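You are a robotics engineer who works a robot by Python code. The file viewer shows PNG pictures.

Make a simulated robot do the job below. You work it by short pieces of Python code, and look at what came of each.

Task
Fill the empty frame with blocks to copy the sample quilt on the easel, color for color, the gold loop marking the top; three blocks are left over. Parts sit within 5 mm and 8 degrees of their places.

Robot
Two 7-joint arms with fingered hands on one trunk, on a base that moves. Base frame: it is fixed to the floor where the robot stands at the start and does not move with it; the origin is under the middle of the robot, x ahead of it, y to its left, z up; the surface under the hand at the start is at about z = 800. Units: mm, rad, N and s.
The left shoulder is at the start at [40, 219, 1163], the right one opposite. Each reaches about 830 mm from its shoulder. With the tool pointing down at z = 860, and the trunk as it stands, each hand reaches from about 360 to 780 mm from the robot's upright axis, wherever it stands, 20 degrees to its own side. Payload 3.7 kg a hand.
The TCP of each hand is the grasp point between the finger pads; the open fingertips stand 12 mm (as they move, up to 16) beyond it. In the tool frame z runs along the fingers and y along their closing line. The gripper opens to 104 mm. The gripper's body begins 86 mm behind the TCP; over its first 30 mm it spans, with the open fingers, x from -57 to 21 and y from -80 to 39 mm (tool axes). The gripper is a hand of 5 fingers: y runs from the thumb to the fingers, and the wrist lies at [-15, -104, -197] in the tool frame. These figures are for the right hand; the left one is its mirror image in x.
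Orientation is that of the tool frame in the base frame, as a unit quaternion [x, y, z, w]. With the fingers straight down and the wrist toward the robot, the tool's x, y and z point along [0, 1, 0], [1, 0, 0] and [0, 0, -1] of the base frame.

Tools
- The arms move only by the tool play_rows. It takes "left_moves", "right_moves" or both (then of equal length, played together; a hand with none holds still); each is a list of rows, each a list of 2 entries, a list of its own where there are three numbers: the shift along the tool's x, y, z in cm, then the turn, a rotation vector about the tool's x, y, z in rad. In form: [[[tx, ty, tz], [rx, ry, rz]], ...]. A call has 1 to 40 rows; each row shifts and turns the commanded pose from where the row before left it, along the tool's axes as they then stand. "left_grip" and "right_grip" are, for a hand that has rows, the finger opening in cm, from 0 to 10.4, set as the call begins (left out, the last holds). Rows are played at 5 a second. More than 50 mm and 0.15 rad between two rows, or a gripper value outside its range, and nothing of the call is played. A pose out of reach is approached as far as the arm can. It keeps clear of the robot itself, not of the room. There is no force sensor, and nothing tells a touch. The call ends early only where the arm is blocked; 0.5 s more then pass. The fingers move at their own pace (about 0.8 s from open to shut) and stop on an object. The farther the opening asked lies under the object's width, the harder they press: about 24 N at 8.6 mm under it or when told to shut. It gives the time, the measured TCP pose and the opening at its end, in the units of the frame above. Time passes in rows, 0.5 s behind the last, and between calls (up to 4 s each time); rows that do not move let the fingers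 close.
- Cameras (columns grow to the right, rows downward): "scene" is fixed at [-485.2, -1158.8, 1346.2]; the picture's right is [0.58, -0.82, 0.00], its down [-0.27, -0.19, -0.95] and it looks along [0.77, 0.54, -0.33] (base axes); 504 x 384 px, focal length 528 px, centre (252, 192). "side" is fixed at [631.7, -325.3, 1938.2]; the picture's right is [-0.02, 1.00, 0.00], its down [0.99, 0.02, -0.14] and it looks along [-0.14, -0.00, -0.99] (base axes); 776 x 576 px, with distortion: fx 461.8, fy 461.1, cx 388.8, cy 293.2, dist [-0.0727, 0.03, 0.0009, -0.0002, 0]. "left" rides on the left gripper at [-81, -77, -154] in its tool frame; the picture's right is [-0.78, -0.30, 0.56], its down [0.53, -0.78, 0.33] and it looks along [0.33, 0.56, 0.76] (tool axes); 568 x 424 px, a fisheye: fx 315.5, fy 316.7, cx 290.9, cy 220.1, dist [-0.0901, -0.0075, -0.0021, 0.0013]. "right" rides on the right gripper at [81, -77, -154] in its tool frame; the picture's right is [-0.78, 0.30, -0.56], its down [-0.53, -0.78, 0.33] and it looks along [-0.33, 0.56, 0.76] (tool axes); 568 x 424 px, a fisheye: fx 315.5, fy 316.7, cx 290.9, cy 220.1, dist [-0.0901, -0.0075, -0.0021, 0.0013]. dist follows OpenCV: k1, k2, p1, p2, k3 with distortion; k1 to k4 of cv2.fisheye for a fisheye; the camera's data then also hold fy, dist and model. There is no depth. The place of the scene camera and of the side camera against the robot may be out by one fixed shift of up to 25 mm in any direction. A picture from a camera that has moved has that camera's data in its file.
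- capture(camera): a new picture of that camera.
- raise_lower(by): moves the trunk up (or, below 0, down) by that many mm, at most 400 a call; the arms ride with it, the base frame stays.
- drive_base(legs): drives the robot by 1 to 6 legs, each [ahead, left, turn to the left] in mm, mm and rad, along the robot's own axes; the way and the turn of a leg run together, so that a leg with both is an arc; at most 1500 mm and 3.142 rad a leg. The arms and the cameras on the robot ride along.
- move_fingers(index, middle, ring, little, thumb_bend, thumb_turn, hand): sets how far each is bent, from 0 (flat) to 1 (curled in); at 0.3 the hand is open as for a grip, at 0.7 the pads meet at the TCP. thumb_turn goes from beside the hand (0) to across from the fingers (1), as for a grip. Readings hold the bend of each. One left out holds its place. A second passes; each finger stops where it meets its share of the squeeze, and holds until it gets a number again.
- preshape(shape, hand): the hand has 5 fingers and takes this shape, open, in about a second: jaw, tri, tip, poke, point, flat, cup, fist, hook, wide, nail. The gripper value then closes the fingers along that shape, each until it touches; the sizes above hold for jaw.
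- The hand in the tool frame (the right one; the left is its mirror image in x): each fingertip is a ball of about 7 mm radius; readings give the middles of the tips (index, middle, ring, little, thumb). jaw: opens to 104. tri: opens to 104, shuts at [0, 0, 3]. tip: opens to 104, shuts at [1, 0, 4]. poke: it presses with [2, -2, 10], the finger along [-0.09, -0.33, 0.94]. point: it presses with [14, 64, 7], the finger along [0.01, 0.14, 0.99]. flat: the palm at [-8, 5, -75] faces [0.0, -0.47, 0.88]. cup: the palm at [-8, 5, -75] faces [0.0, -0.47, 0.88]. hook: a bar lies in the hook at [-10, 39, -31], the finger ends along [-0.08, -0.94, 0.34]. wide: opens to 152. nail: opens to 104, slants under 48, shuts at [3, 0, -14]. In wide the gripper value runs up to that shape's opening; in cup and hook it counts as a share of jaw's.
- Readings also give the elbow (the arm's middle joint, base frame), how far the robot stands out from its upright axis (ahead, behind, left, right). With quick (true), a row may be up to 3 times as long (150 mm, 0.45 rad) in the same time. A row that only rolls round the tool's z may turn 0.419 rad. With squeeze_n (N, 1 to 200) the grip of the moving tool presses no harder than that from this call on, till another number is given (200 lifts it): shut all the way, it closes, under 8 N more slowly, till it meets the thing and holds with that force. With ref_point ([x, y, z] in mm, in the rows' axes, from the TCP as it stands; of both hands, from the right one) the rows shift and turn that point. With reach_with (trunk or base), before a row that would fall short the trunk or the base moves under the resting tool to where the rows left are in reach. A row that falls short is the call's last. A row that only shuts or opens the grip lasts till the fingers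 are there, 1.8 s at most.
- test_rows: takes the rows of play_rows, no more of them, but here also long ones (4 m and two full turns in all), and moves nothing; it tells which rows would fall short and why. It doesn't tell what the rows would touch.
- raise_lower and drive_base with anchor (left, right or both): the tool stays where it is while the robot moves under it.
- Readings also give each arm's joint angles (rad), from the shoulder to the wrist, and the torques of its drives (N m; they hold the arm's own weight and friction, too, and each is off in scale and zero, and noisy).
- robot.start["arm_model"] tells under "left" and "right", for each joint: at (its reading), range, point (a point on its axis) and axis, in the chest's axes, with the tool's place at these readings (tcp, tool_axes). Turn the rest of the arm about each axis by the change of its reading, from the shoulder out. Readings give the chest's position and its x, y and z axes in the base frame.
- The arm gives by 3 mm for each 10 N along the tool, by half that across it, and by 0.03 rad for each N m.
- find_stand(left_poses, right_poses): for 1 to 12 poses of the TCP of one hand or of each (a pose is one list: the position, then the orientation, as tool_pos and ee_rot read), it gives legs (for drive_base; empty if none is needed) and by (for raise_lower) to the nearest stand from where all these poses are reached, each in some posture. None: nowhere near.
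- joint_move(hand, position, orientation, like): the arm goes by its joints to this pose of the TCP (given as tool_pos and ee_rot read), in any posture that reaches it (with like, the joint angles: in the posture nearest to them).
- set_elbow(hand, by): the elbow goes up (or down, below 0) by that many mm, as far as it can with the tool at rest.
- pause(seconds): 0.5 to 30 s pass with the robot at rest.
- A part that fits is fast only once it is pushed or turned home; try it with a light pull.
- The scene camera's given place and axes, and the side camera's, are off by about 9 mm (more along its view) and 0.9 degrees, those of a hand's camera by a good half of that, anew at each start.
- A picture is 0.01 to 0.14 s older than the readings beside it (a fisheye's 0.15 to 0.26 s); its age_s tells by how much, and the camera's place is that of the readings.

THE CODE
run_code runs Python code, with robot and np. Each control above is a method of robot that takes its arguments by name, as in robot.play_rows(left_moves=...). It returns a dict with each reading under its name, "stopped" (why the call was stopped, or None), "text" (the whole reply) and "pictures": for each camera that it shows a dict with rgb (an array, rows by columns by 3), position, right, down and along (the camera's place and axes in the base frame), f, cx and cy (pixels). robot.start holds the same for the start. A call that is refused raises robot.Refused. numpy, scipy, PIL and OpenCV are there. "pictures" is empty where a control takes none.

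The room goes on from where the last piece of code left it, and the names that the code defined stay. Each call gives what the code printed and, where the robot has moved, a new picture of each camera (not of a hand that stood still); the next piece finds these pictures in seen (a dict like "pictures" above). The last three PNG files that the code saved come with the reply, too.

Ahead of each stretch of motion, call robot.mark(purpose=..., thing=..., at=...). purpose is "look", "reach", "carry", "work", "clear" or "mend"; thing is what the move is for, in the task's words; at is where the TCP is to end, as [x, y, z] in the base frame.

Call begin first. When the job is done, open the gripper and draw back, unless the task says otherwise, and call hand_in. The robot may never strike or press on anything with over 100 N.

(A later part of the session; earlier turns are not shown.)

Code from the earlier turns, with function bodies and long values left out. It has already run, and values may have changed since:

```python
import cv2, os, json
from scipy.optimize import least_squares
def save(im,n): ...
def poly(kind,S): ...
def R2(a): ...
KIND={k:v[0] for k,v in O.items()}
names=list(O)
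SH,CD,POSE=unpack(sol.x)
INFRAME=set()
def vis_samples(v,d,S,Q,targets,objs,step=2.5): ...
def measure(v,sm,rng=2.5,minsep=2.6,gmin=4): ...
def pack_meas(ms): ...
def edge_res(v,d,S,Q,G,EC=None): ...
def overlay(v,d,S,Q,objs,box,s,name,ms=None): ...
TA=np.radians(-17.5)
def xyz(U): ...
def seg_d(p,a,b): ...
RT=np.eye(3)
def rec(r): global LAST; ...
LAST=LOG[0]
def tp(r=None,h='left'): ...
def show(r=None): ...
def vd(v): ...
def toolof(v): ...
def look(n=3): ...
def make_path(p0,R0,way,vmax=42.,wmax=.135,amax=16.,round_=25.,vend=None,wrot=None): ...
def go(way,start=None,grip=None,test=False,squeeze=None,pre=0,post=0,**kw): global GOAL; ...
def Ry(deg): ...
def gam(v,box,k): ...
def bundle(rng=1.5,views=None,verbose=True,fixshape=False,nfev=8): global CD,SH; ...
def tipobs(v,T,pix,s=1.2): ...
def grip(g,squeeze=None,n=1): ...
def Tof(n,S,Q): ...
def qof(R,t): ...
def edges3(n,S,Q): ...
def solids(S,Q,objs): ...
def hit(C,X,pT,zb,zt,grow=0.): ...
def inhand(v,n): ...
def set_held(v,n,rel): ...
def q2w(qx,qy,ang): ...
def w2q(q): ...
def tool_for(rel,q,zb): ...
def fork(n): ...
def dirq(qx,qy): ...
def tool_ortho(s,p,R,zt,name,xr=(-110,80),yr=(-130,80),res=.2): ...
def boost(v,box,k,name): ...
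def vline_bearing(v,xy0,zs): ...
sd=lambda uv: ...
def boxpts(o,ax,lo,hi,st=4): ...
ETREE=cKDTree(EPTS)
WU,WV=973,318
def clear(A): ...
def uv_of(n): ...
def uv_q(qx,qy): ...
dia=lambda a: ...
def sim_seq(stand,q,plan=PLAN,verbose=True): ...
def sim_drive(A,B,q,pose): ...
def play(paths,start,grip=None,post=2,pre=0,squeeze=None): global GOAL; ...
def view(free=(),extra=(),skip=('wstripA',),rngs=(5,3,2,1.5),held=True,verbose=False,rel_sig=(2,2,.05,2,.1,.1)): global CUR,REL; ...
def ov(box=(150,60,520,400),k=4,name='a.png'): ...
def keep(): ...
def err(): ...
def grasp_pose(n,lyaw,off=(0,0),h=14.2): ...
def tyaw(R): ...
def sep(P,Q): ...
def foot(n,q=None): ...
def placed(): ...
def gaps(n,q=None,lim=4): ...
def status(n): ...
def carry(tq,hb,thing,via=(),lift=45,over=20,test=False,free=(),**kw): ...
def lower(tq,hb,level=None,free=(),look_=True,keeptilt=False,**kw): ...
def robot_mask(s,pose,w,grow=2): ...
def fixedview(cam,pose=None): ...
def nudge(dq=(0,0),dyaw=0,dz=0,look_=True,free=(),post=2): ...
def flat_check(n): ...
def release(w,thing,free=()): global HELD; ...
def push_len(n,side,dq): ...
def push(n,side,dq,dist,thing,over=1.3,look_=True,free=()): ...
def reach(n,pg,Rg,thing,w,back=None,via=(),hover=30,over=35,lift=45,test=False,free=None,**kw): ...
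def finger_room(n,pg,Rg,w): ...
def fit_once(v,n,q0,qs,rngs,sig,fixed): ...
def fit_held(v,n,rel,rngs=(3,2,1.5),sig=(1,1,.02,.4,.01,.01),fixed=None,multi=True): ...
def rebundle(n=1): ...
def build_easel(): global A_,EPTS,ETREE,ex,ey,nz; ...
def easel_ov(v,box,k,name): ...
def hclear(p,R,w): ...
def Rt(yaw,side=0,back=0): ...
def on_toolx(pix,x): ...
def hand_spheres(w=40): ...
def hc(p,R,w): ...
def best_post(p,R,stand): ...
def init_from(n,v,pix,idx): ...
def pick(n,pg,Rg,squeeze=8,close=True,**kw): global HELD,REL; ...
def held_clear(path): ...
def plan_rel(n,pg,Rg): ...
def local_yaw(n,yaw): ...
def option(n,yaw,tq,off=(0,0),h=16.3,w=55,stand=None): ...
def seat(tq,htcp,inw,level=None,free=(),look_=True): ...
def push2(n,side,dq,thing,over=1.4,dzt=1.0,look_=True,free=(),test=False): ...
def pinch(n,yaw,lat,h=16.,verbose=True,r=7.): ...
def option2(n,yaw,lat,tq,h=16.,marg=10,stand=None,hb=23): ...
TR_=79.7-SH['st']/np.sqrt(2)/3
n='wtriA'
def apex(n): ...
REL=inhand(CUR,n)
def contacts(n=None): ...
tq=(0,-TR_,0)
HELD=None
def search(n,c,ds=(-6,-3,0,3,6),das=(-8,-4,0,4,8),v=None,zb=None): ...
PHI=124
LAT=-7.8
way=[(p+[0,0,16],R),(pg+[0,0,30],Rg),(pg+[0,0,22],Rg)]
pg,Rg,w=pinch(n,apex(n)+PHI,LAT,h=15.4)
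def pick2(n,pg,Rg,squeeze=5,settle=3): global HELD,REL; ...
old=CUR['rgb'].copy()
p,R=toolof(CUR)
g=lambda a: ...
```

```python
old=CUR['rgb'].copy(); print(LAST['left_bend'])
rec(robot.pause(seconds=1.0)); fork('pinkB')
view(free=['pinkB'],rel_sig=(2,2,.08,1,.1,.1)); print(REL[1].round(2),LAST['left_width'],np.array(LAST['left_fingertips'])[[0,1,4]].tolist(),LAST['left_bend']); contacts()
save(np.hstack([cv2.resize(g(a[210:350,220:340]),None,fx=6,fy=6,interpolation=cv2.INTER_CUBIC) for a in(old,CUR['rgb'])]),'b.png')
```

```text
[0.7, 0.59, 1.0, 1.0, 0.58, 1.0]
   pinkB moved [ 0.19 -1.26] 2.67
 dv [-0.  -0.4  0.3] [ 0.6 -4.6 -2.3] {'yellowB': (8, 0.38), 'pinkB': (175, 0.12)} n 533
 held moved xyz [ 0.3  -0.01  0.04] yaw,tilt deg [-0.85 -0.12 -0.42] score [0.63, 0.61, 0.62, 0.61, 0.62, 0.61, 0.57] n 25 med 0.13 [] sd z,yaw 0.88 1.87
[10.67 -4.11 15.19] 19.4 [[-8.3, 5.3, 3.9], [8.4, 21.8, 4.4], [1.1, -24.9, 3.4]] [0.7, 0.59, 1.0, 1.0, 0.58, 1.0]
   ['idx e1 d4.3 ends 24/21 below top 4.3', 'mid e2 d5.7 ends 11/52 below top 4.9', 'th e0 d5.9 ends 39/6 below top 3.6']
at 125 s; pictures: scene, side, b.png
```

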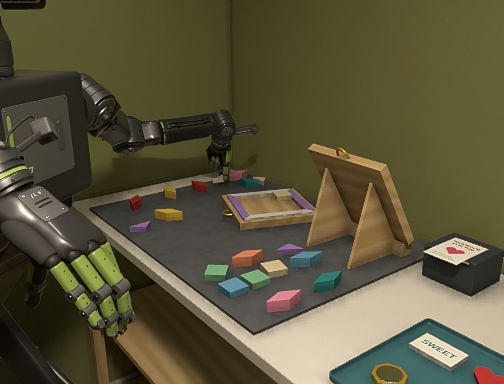

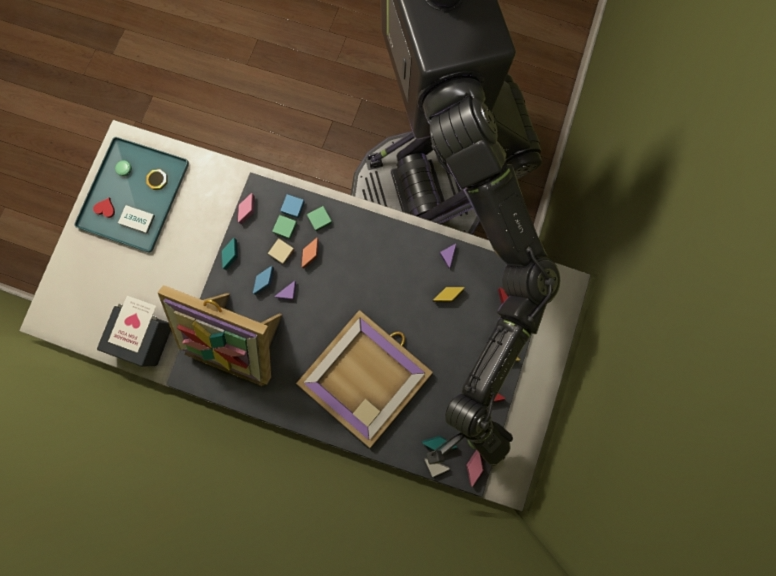

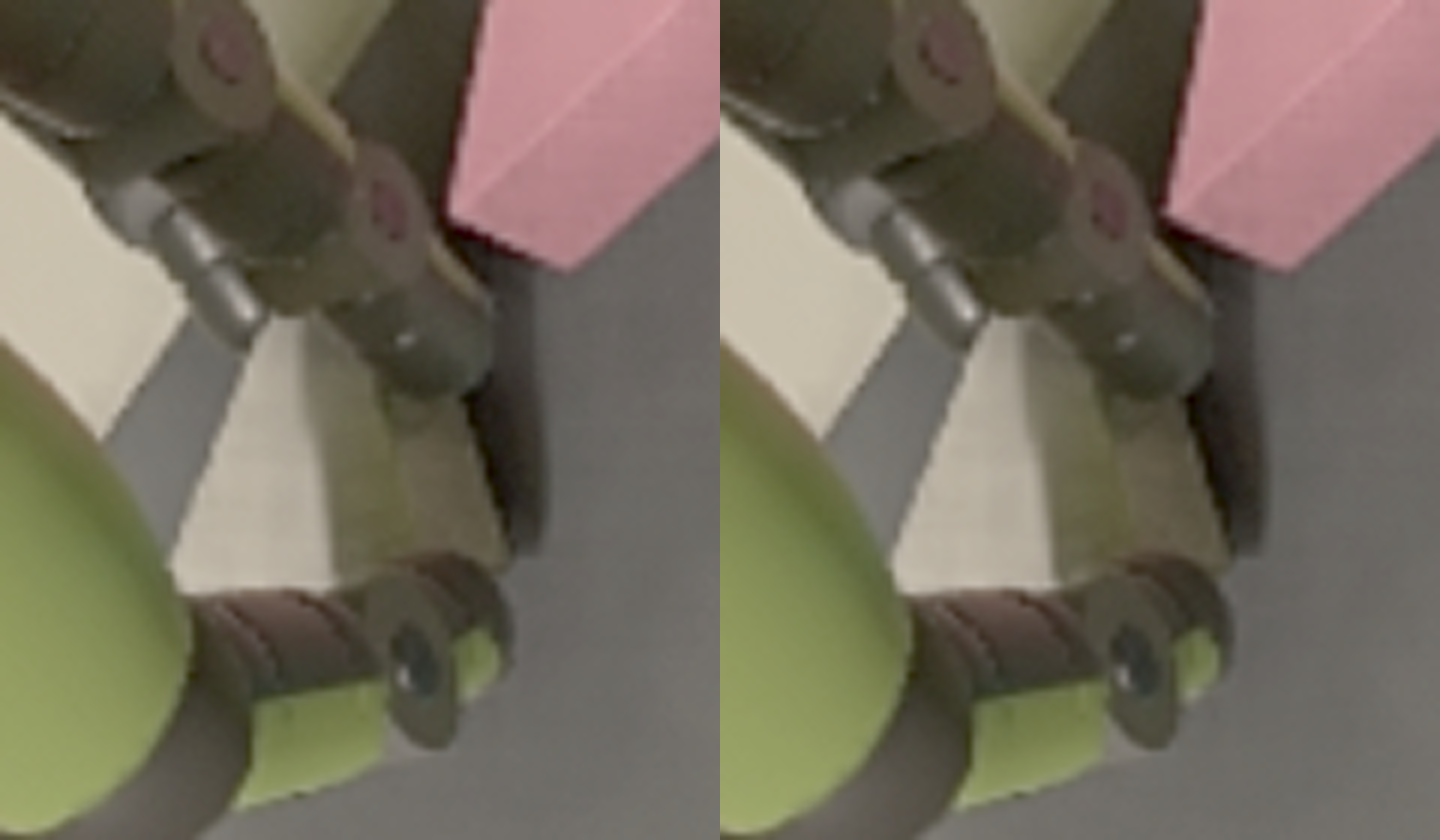

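```python
carry(q2w(-1,-64,0),37,'white triangle',lift=42,over=15,test=True)
carry(q2w(-1,-64,0),37,'white triangle',lift=42,over=15)
contacts(); print(LAST['left_bend'])
ov((160,120,440,400),4)
s=fixedview('scene',toolof(CUR)); overlay(s,vd(s),SH,POSE,names,(215,165,320,232),12,'b.png')
```

```text
to [ 821. -180.  862.] -68.1
23 rows every row is in reach (np.True_, 0.37, {'far': 90, 'left': 108, 'easel': 124, 'table': 124}, array([-0.47,  1.27,  0.47,  1.31,  1.78, -0.9 , -0.78]))
 to [ 821. -180.  862.] -68.1
t 130.4 stopped None | tcp [ 732.  -418.1  859.5] uvz [ 823.8 -178.6  859.5] yaw -67.75 tilt [1.89 4.21] w 18.9
  q [-0.47  1.27  0.47  1.31  1.78 -0.89 -0.79] elbow [ 534.   77. 1084.] base [  90. -202.] -56.0 chest z 1164.2 {'far': 91, 'left': 170, 'easel': 125, 'table': 174}
  tips [[-8.5, 4.8, 3.2], [8.4, 21.8, 4.4], [24.7, -4.5, -64.3], [36.1, -6.5, -68.7], [1.5, -21.2, 2.9]] [0.71, 0.6, 1.0, 1.0, 0.59, 1.0]
 dv [ 0.  -1.1 -0.5] [ 1.4 -0.8 -0.7] {'orange': (15, 0.28), 'wstripA': (10, 0.21), 'pstripB': (48, 0.43)} n 554
 held moved xyz [-0.36 -0.6  -0.22] yaw,tilt deg [-1.37  5.61  3.36] score [0.66, 0.68, 0.65, 0.66, 0.62, 0.65, 0.63] n 27 med 0.11 [] sd z,yaw 1.26 1.62
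 track err [ 2.03 -1.09 -1.89] [ 8.3 -4.5  5.5] tq [3.24, 0.4, 0.53]
  wtriA quilt [ -1.08 -66.28  -1.05] bottom 34.97 tilt [ 6.3  -2.64] {'pstripA': 2.38, 'creamB': 2.41}
   ['idx e1 d4.2 ends 22/22 below top 3.3', 'mid e2 d5.2 ends 13/51 below top 2.7', 'th e0 d3.5 ends 39/6 below top 4.5']
[0.71, 0.6, 1.0, 1.0, 0.59, 1.0]
at 130 s; pictures: scene, left, side, a.png, b.png
```

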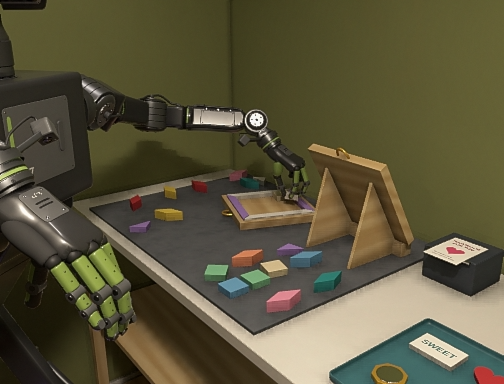

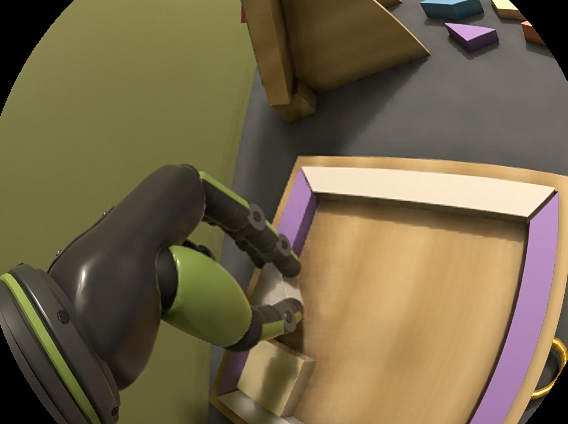

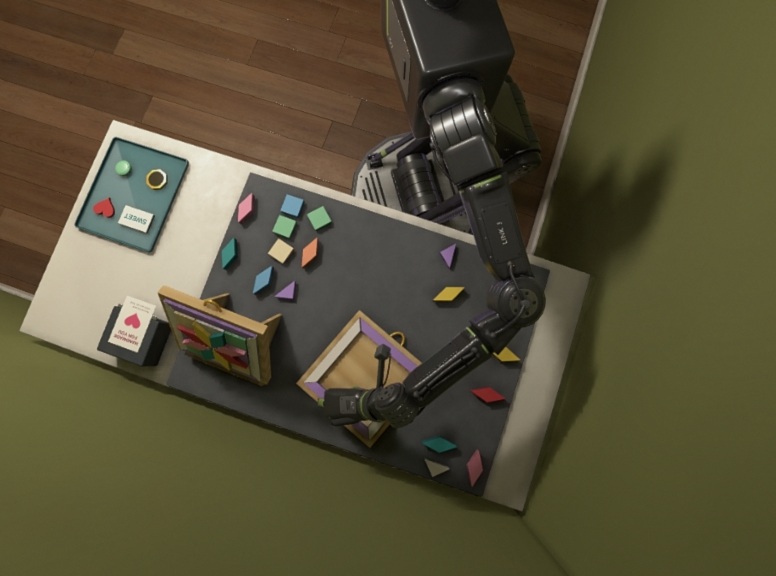

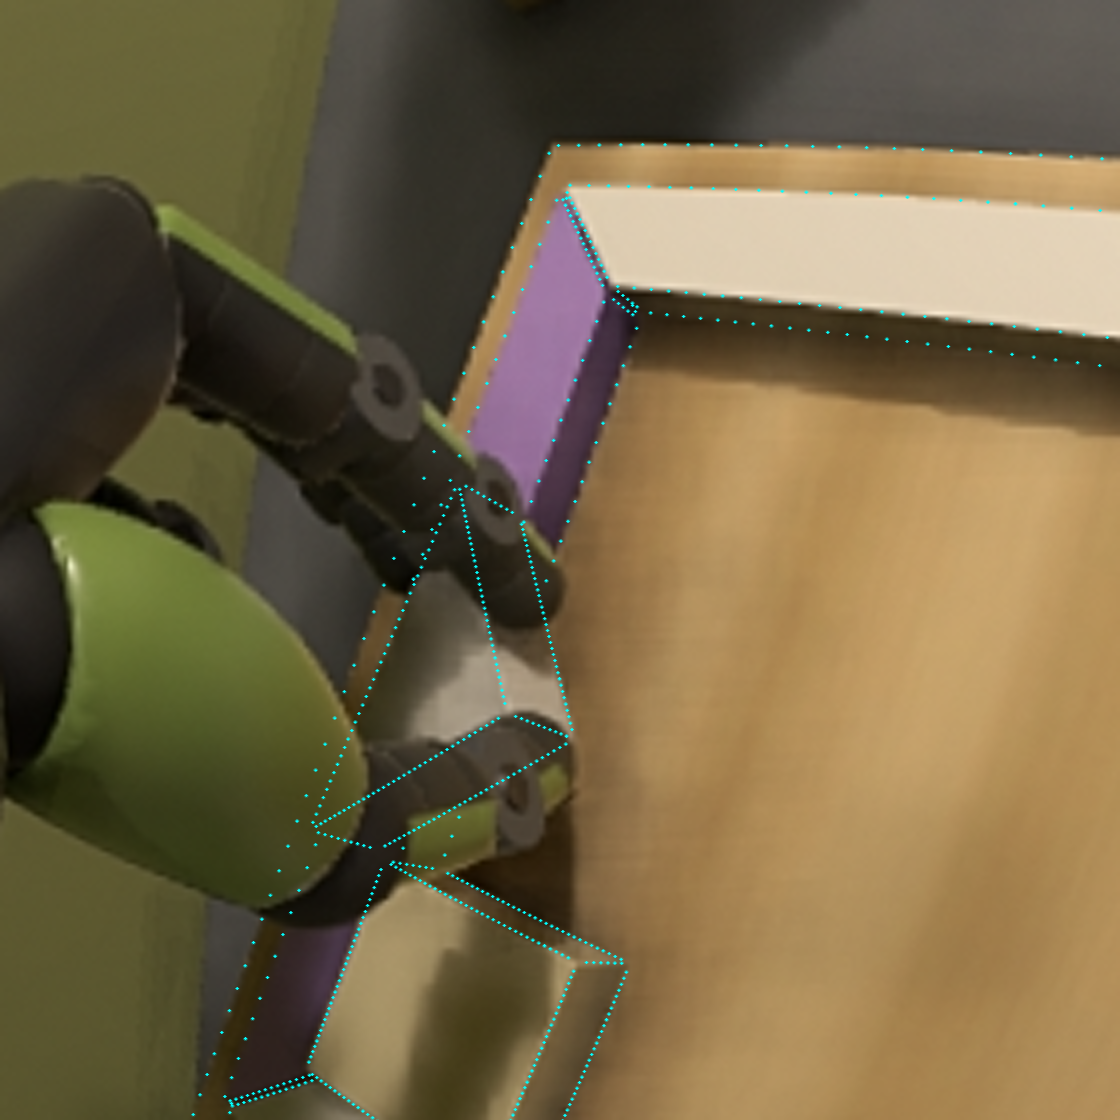

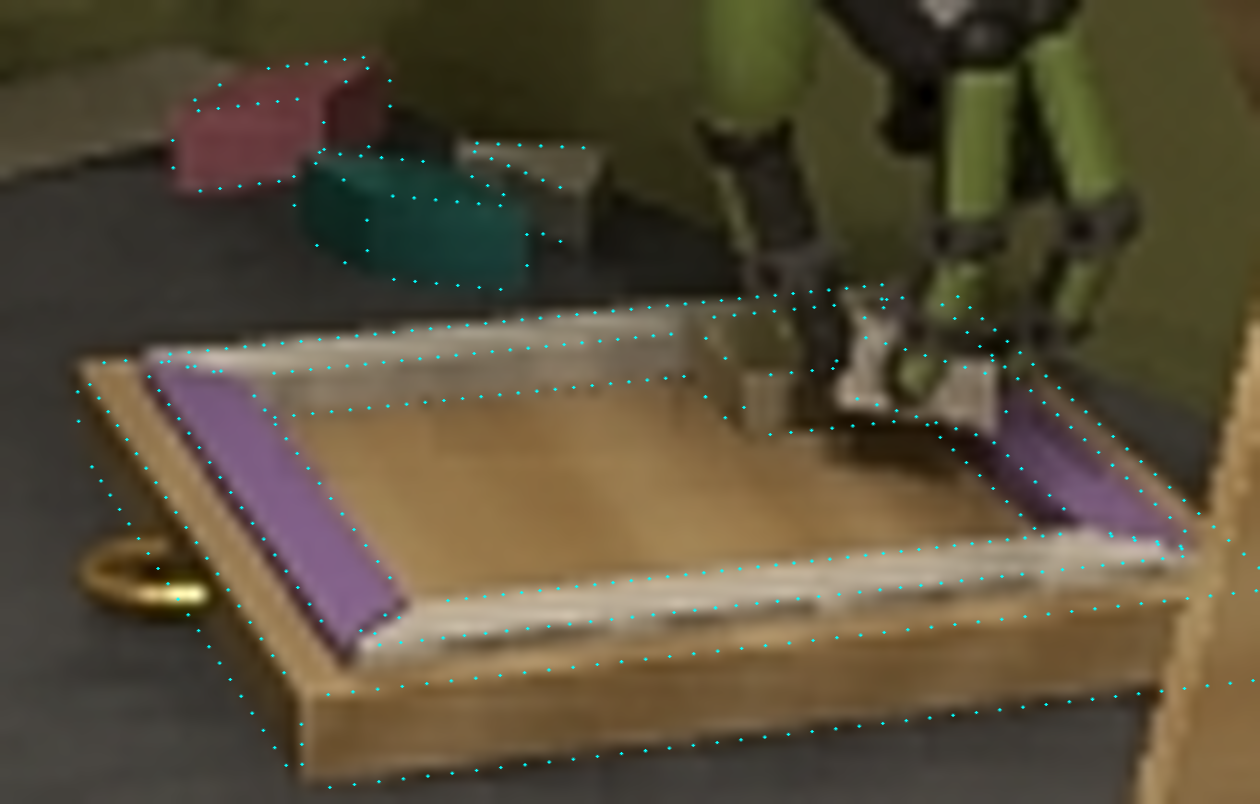

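```python
def ball_d(n,q,X):
    Ro,t=Tof(n,SH,{n:q}); L=(X-t)@Ro; P=poly(KIND[n],SH)[0]
    return np.array([min(seg_d(l[None,:2],P[i],P[(i+1)%len(P)])[0] for i in range(len(P))) for l in L])
def fit_c(n,sig=(3,3,.1,1,.06,.06),d0=5.3,cams=('scene',),starts=None):
    global REL
    v=CUR; p,R=toolof(v); X=np.array(LAST['left_fingertips'])[[0,1,4]]@R.T+p; fixed=[fixedview(c,(p,R)) for c in cams]
    for s in fixed: s['mask']=s['mask']&False if False else s['mask']
    q0=POSE[n].copy(); out=[]
    for d in starts or [np.r_[R[:2,1]*b,np.radians(a),0,0,0] for a in(-5,0,4) for b in(0,2.5)]:
        POSE[n]=q0+d
        for rng in(3,2,1.5):
            sm=vis_samples(v,vd(v),SH,POSE,[n],v['objs'],step=1.2); G=pack_meas(measure(v,sm,rng))
            GF=[pack_meas(measure(s,vis_samples(s,vd(s),SH,POSE,[n],s['objs'],step=1.),1.2,minsep=2.2)) for s in fixed] if rng<2.6 else []
            def res(x):
                r=np.concatenate([edge_res(v,vd(v),SH,{n:x},G)/.5]+[edge_res(s,vd(s),SH,{n:x},g)/.4 for s,g in zip(fixed,GF) if g]); c=max(1,rng/1.5)
                return np.r_[np.sign(r)*c*np.sqrt(np.log1p((r/c)**2)),(x-q0)/np.array(sig),(ball_d(n,x,X)-d0)/.6]
            s_=least_squares(res,POSE[n],x_scale='jac',max_nfev=12); POSE[n]=s_.x
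        w=G[n][4]; r=edge_res(v,vd(v),SH,POSE,G)/w; sc=(np.sqrt(w)*np.exp(-.5*(r/.5)**2)).sum()/max(len(sm),1)
        out.append((sc,POSE[n].copy(),s_,[len(g[n][0]) if g else 0 for g in GF])); print('  ',round(sc,2),w2q(POSE[n]).round(1),round(POSE[n][3]-SH['z0'],1),(R2(-POSE[n][2])@POSE[n][4:]*57.3).round(1),ball_d(n,POSE[n],X).round(1),out[-1][3])
    sc,q,s_,_=max(out,key=lambda o:o[0]); POSE[n]=q; REL=inhand(v,n); print(' sd',(np.sqrt(np.diag(np.linalg.inv(s_.jac.T@s_.jac)))*[1,1,57.3,1,57.3,57.3]).round(2)); status(n); contacts(n)
fit_c(n)
def ovn(v,n,box,k,name):
    x0,y0,x1,y1=box; c=cv2.resize(g(v['rgb'][y0:y1,x0:x1]),None,fx=k,fy=k,interpolation=cv2.INTER_CUBIC).copy()
    for sm in vis_samples({a:w for a,w in v.items() if a!='mask'},vd(v),SH,POSE,[n],[n],step=1.5):
        q=(sm[3]-[x0,y0]+.5)*k-.5; cv2.circle(c,(int(q[0]*16),int(q[1]*16)),20,(0,255,255),-1,cv2.LINE_AA,4)
    save(c,name)
ovn(CUR,n,(220,225,330,345),8,'a.png'); s=fixedview('scene',toolof(CUR)); ovn(s,n,(270,178,312,210),24,'b.png')
```

```text
0.58 [ -2.2 -67.   -4.8] 34.3 [4.9 0.3] [4.3 4.3 4.8] [6]
   0.55 [ -2.2 -67.   -4.8] 34.3 [4.9 0.3] [4.3 4.3 4.8] [6]
   0.55 [ -2.2 -66.8  -3.5] 34.5 [ 5.6 -0.3] [4.3 4.  5. ] [8]
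   0.5 [ -2.1 -66.4  -2.4] 34.8 [ 6.5 -1.1] [4.2 3.8 5.1] [8]
   0.55 [ -1.9 -66.5  -2.7] 34.8 [ 6.2 -1.2] [4.3 3.9 4.9] [7]
   0.52 [ -1.5 -65.9  -0.8] 35.3 [ 6.8 -2.8] [4.2 3.8 4.7] [7]
 sd [0.4  0.39 1.   0.45 1.56 0.71]
  wtriA quilt [ -2.2  -66.99  -4.76] bottom 34.28 tilt [4.95 0.29] {'pstripA': -0.35}
   ['idx e1 d3.5 ends 22/23 below top 2.6', 'mid e2 d5.5 ends 15/49 below top 2.0', 'th e0 d4.2 ends 40/5 below top 3.8']
at 130 s; pictures: a.png, b.png
```

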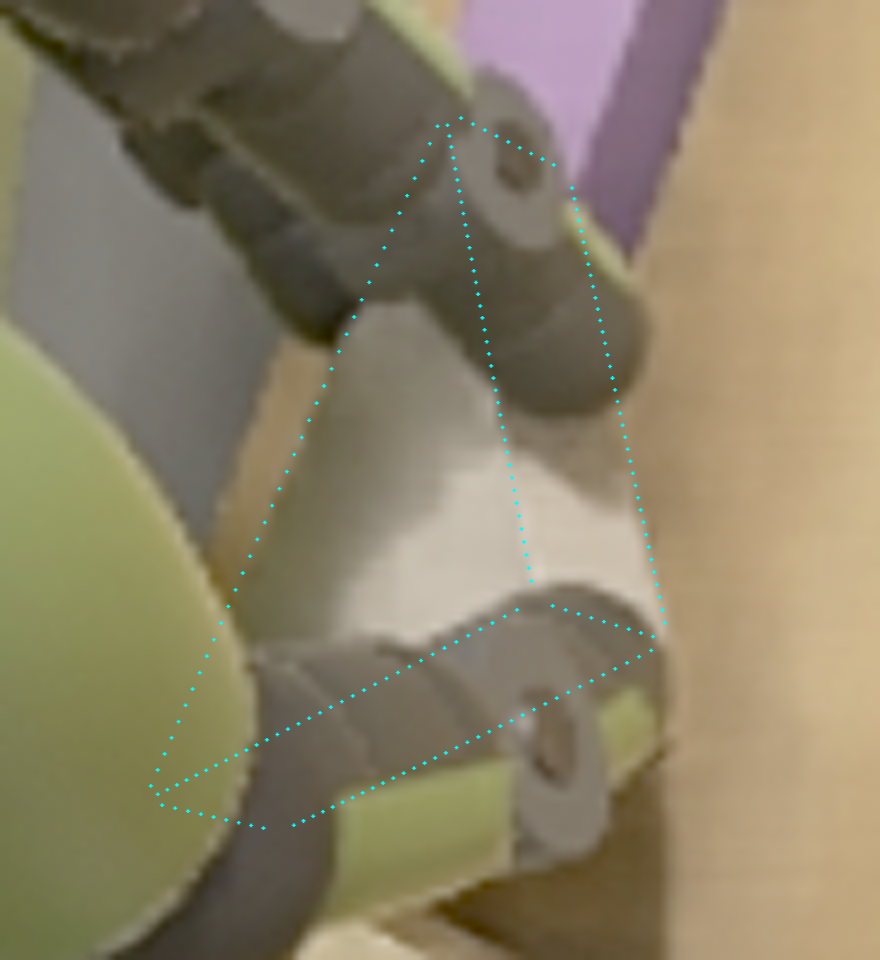

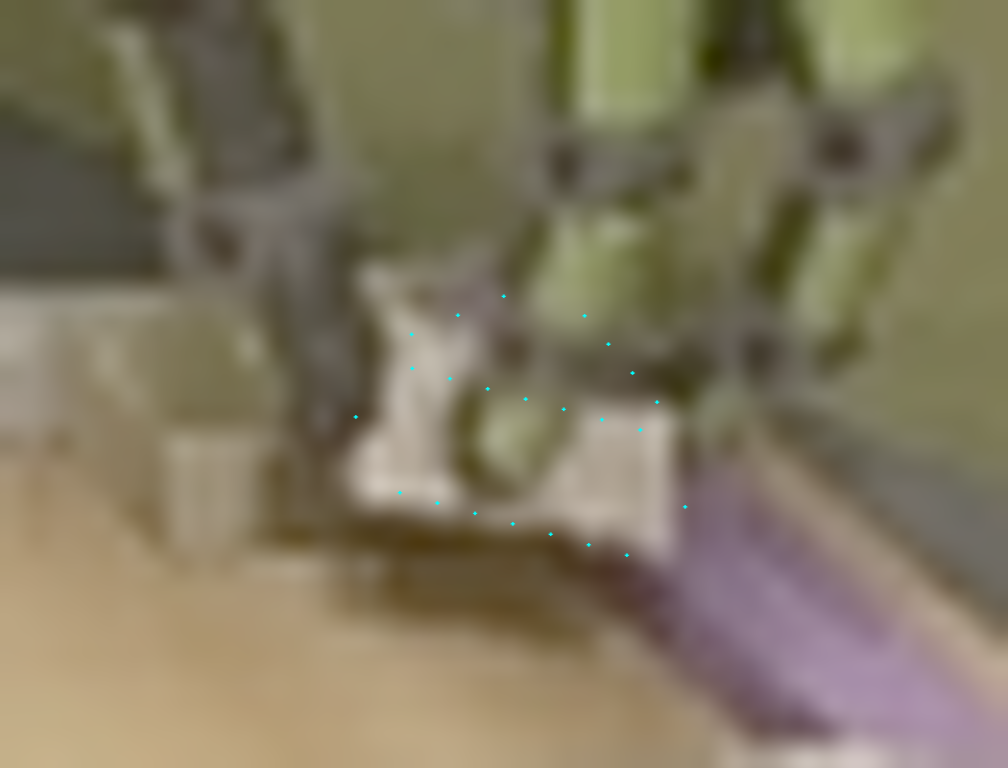

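```python
POSE[n]=POSE[n]+np.r_[0,0,np.radians(1),0,0,0]; REL=inhand(CUR,n)
seat((-1.8,-68.0,0),39.9,(0,3.5),level=46,look_=False)
view(held=False); err(); fit_c(n,sig=(2,2,.06,1,.04,.04),starts=[np.r_[0,0,np.radians(a),0,0,0] for a in(-3,0,3)])
print(toolof(CUR)[0][2]-SH['z0'],np.array(LAST['left_fingertips'])[[0,1,4]].tolist())
ovn(CUR,n,(220,225,330,345),8,'a.png'); s=fixedview('scene',toolof(CUR)); ovn(s,n,(270,178,312,215),24,'b.png')
```

```text
dv [ 0.   0.5 -0.3] [-0.3  0.3  1.7] {'wstripA': (11, 0.26), 'pstripB': (49, 0.26)} n 493
 track err [-0.47  0.43  0.45] [-3.5 -1.2 -1.4] tq [2.85, 0.33, 0.83]
   0.63 [ -0.6 -67.6   0.2] 25.0 [-4.6 -0.2] [4.  3.4 4. ] [7]
   0.63 [ -0.6 -67.5   0.3] 25.1 [-4.5 -0.3] [4.  3.4 4. ] [7]
   0.63 [ -0.6 -67.5   0.5] 25.1 [-4.5 -0.2] [4.  3.4 4. ] [7]
 sd [0.43 0.44 1.17 0.37 1.48 0.82]
  wtriA quilt [ -0.59 -67.53   0.32] bottom 25.06 tilt [-4.54 -0.34] {'pstripA': 1.53, 'creamB': 1.66}
   ['idx e1 d4.7 ends 22/23 below top 4.6', 'mid e2 d2.3 ends 15/49 below top 0.4', 'th e0 d4.6 ends 42/3 below top 5.6']
40.34850835817144 [[-7.9, 4.6, 4.4], [8.4, 19.9, 3.8], [0.4, -21.4, 2.5]]
at 133 s; pictures: scene, left, side, a.png, b.png
```

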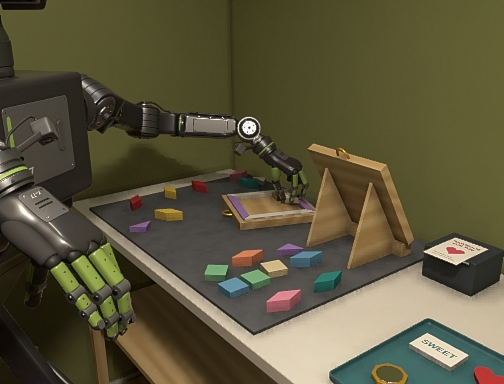

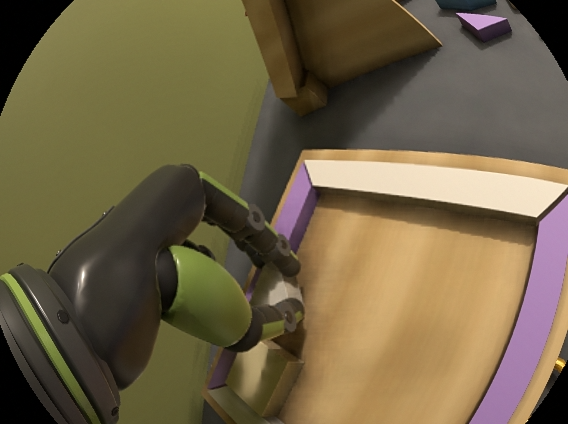

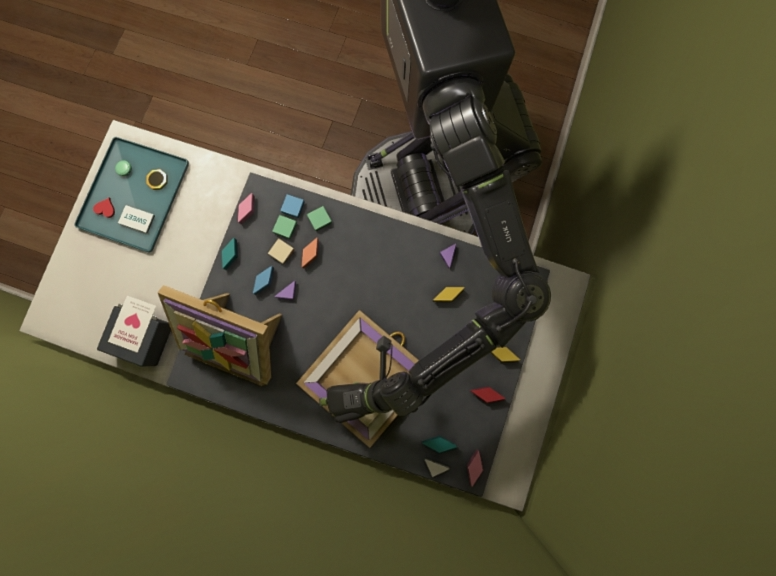

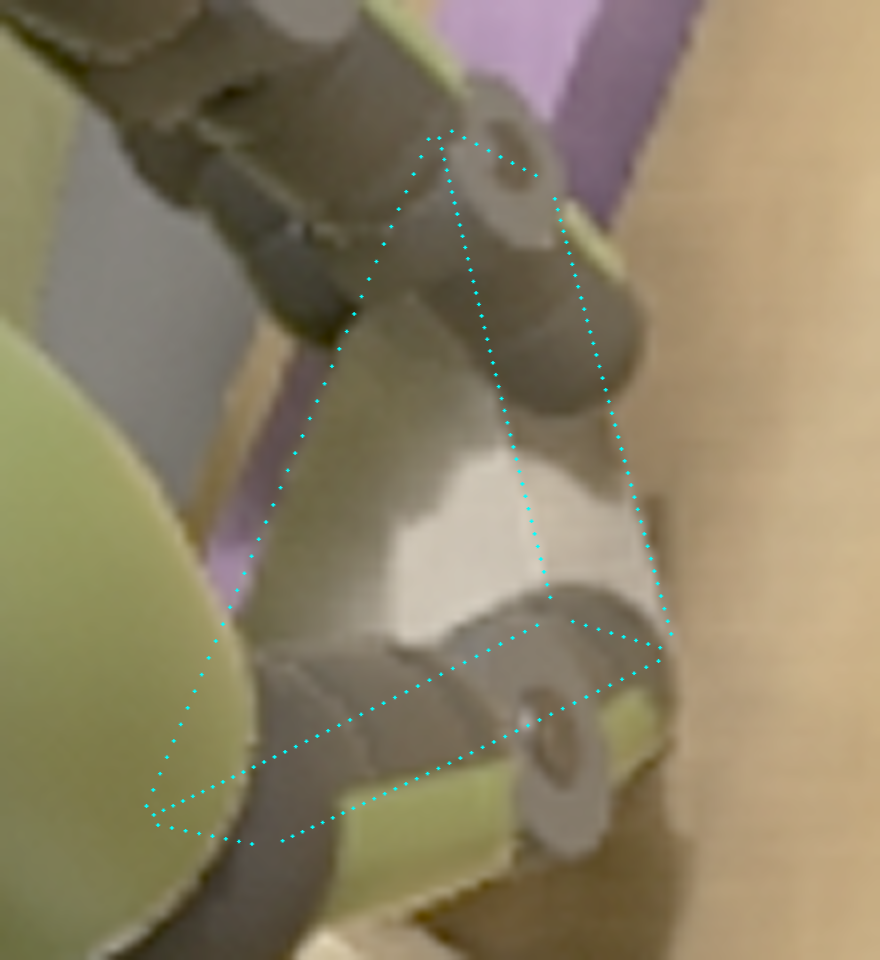

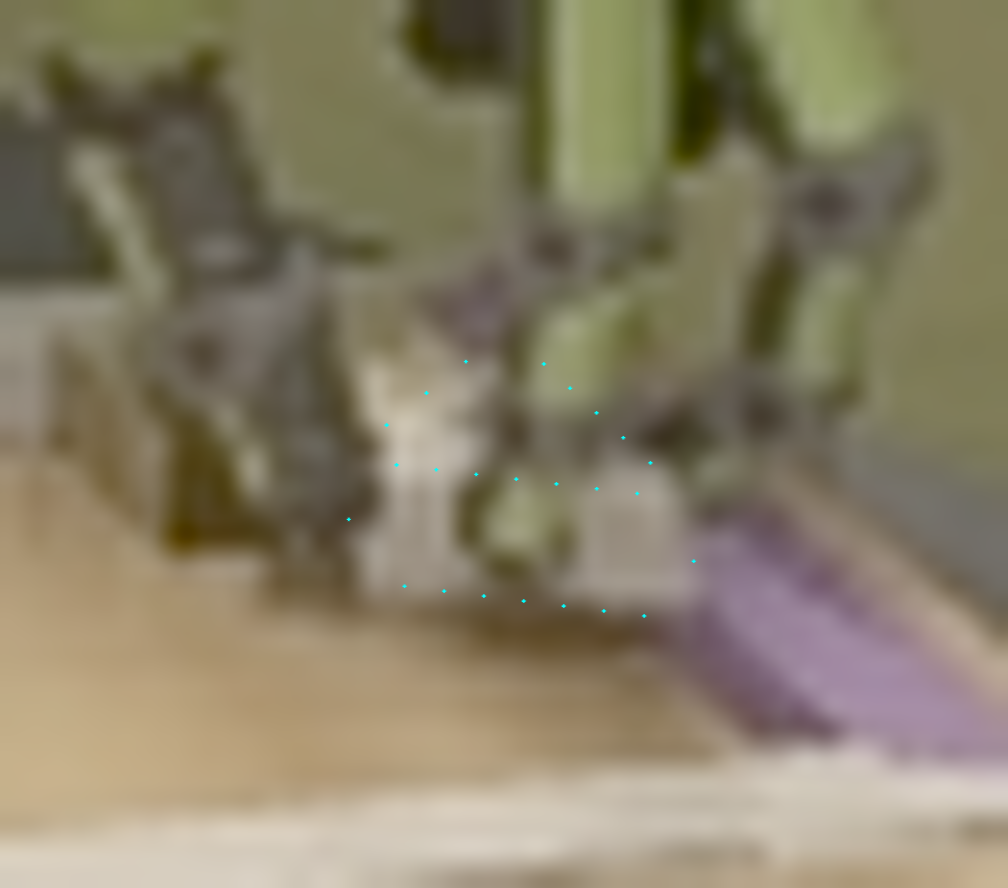

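```python
robot.mark(purpose='clear',thing='white triangle',at=[*toolof(CUR)[0].round()])
grip(4.6,n=3); HELD=None; POSE[n]=POSE[n][:3].copy(); INFRAME.add(n)
view(skip=(n,)); search(n,POSE[n],ds=(-3,0,3),das=(-5,0,5),zb=SH['z0']+SH['ff']); view(free=[n]); status(n)
ovn(CUR,n,(220,225,340,355),7,'a.png')
```

```text
dv [-0.4  0.4 -0.3] [-0.5  1.   2. ] {'wstripA': (11, 0.28), 'pstripB': (48, 0.28)} n 482
 search 0.65 [0.65, 0.65, 0.65, 0.65, 0.65]
   wtriA moved [-0.09 -0.08] -0.34
 dv [-0.4  0.4 -0.3] [-0.6  0.8  2. ] {'wstripA': (11, 0.26), 'pstripB': (48, 0.28), 'wtriA': (84, 0.18)} n 569
  wtriA quilt [  0.34 -68.22   0.66] bottom 15.23 tilt None {'pstripA': 0.65, 'creamB': 0.67}
at 135 s; pictures: scene, left, side, a.png
```

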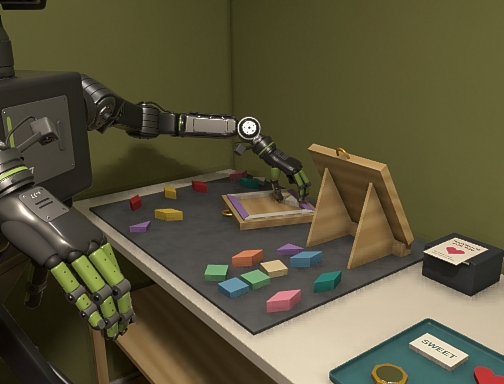

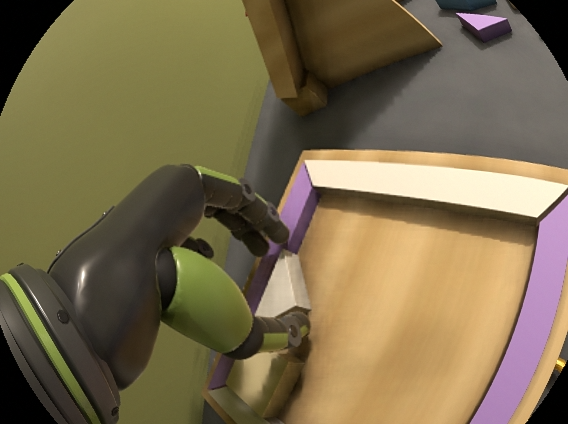

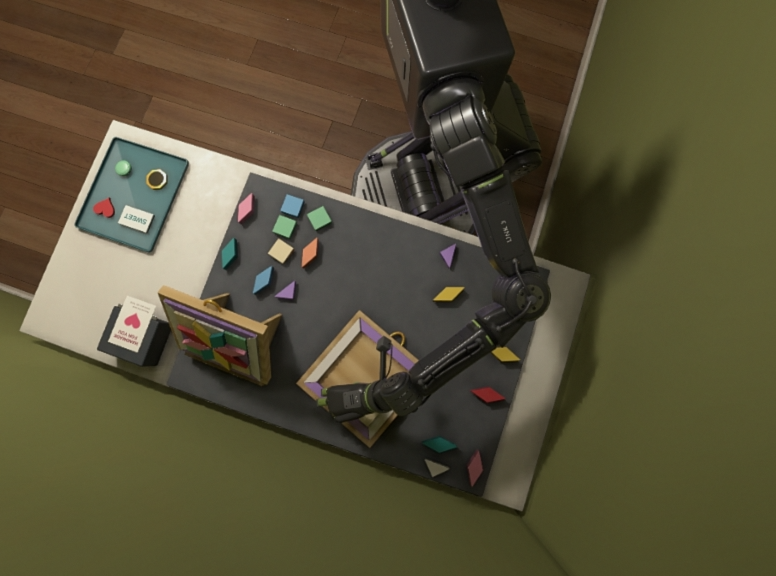

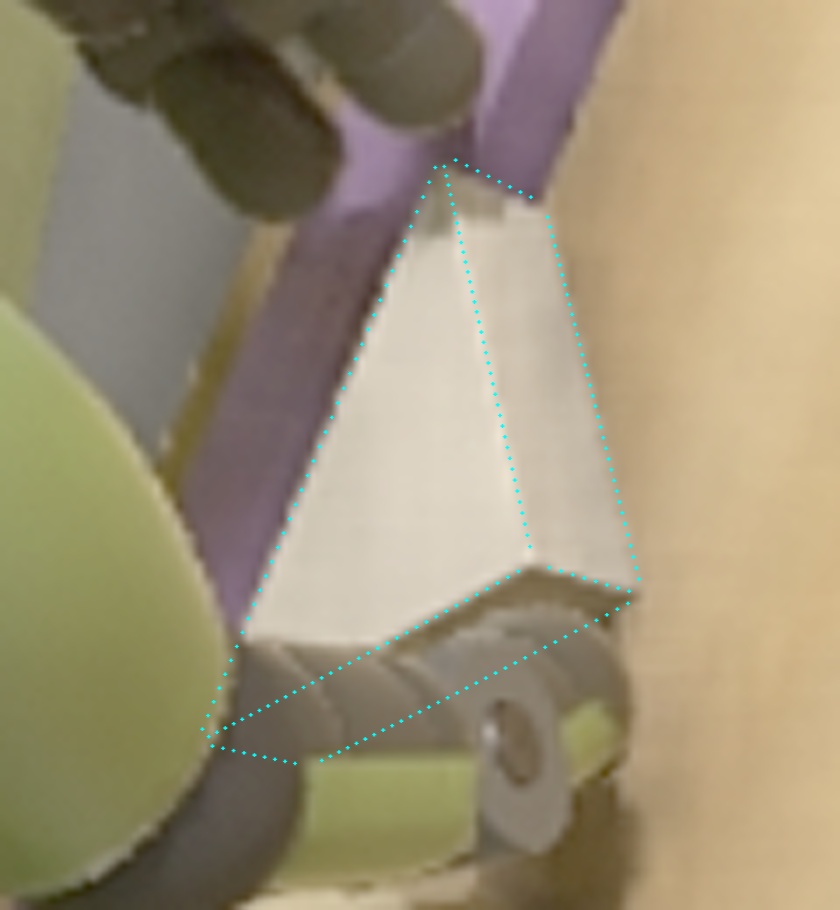

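```python
keep(); rebundle()
for m in placed(): status(m)
n='greenA'; ty=np.degrees(POSE[n][2]-TA); print(ty)
pg,Rg,pd,Rd=option(n,ty,(-57,-57,-90),h=16,w=58)
via=[(xyz([620,-290,SH['z0']+95]),Ry(-80))]
reach(n,pg,Rg,'green square',5.9,via=via,hover=24,over=40,lift=45,test=True)
def path_clear(way,start,w,**kw):
    path=make_path(*start,way,**kw); e=min((ETREE.query((hand_spheres(w)[:,:3]@R.T+p)@RT.T)[0]-hand_spheres(w)[:,3]).min() for p,R in path); f=min((WU-((hand_spheres(w)[:,:3]@R.T+p)@RT.T)[:,0]-hand_spheres(w)[:,3]).min() for p,R in path); return round(e),round(f),len(path)
p,R=toolof(CUR); print(path_clear([(p+[0,0,45],R)]+via+[(pg+[0,0,64],Rg),(pg,Rg)],(p,R),60), path_clear([(p+[0,0,45],R),(pg+[0,0,64],Rg),(pg,Rg)],(p,R),60))
```

```text
{'z0': 809.71, 'sd': 44.85, 'hd': 23.51, 'ss': 45.19, 'hs': 15.38, 'st': 44.77, 'ht': 15.48, 'L': 199.37, 'w': 21.22, 'hb': 11.51, 'Fo': 226.96, 'Fi': 202.55, 'hf': 21.7, 'ff': 15.19}
 med [0.12, 0.1, 0.08, 0.16, 0.08, 0.14, 0.09, 0.07, 0.1, 0.1, 0.1, 0.1, 0.08, 0.1, 0.09, 0.07, 0.07, 0.07, 0.09, 0.09, 0.08, 0.07, 0.07, 0.07, 0.09, 0.13] left [ 6.91 -0.02 -2.8 ] [-4.5 -4.6 -1.7] sd z0 0.46 frame [ 690.64 -373.41] -39.16
 tips [-0.1 -0.2  0.3  0.1  0.1  0.7 -1.5 -0.6  0.3  0.3  1.   0.5 -1.3 -0.5  0.1  1.1  0.4  0.9 -1.   0.8  0.5  1.2  1.3 -0.6 -0.2 -0.3]
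  pstripA quilt [  0.45 -90.44   0.  ] bottom 15.19 tilt None {'wstripA': 1.23, 'wstripB': 1.46, 'creamB': 0.38, 'wtriA': 0.69, 'wR': 1.14, 'wL': 2.04, 'wB': 0.23}
  wstripA quilt [90.25 -0.29 89.97] bottom 15.19 tilt None {'pstripA': 1.23, 'pstripB': 1.31, 'creamB': 1.51, 'wR': 0.36, 'wT': 1.89, 'wB': 1.29}
  pstripB quilt [   1.19   90.6  -179.98] bottom 15.19 tilt None {'wstripA': 1.31, 'wstripB': 3.49, 'wR': 0.4, 'wL': 2.78, 'wT': 0.04}
  wstripB quilt [-90.32  -1.   -90.  ] bottom 15.19 tilt None {'pstripA': 1.46, 'pstripB': 3.49, 'wL': 0.35, 'wT': 2.59, 'wB': 0.59}
  creamB quilt [ 55.47 -56.84   0.05] bottom 15.19 tilt None {'pstripA': 0.38, 'wstripA': 1.51, 'wtriA': 0.79}
  wtriA quilt [  0.34 -68.22   0.66] bottom 15.19 tilt None {'pstripA': 0.69, 'creamB': 0.79}
-92.30245604072682
greenA pick -92.3 (0.46, 2.05) easel 163(17) far 412(0) mat 19(15) {} | place -21.7 (0.67, 1.68) easel 67(18) far 106(12) mat 42(15) easel 66(18) far 106(12) mat 92(15)
 to [ 486. -458.  826.] -92.3
17 rows every row is in reach (np.True_, 0.03, {'far': 97, 'left': 143, 'easel': 67, 'table': 162}, array([-1.12,  2.34,  0.54,  2.08,  0.62, -0.37,  1.27]))
(65, 97, 16) (40, 97, 16)
at 135 s; pictures: scene, side
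```

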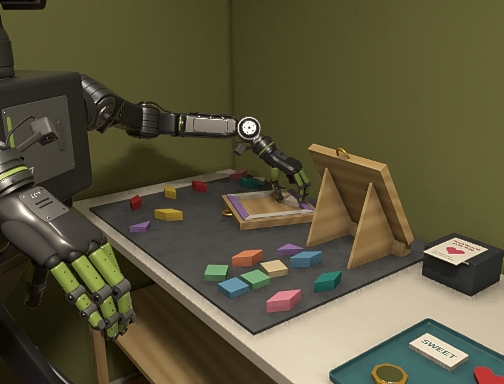

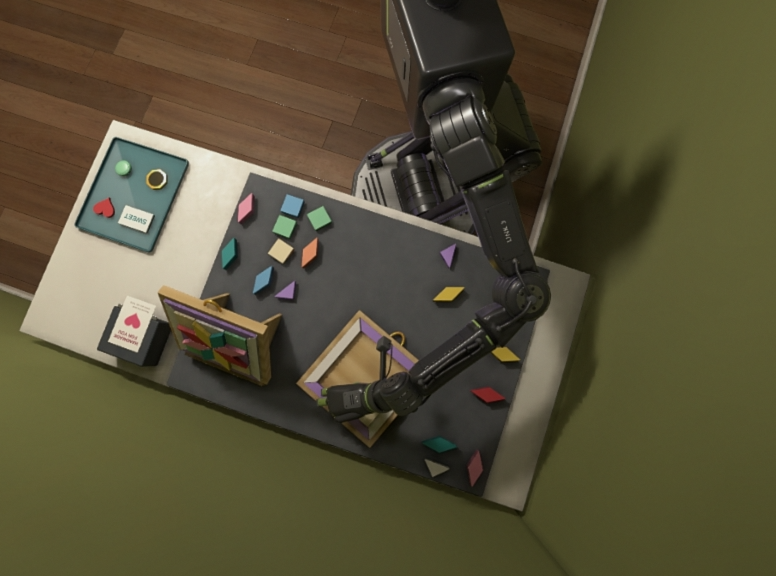

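```python
via=[(xyz([630,-305,SH['z0']+90]),Ry(-82))]
reach(n,pg,Rg,'green square',5.9,via=via,hover=26,over=35,lift=40)
ov((130,60,568,424),3)
```

```text
to [ 486. -458.  826.] -92.3
t 139.7 stopped None | tcp [ 324.7 -582.3  849.7] uvz [ 484.8 -457.7  849.7] yaw -92.08 tilt [ 0.09 -0.13] w 58.1
  q [-1.14  2.28  0.59  2.09  0.71 -0.4   1.15] elbow [ 599. -146. 1237.] base [  90. -202.] -56.0 chest z 1161.6 {'far': 307, 'left': 367, 'easel': 161, 'table': 212}
  tips [[-9.1, 36.4, 3.6], [9.4, 36.7, 3.3], [24.5, -6.4, -55.0], [36.8, -7.9, -62.4], [0.0, -37.6, 3.2]] [0.48, 0.47, 0.95, 0.96, 0.48, 1.0]
   greenA moved [ 0.16 -0.01] 0.2
 dv [-1.2 -1.3 -0. ] [-4.1  1.6  1. ] {'greenA': (114, 0.07)} n 583
 track err [-0.34 -2.2  -0.48] [-1.8 -1.9  4.7] tq [1.15, -0.27, 0.25]
at 140 s; pictures: scene, left, side, a.png
```

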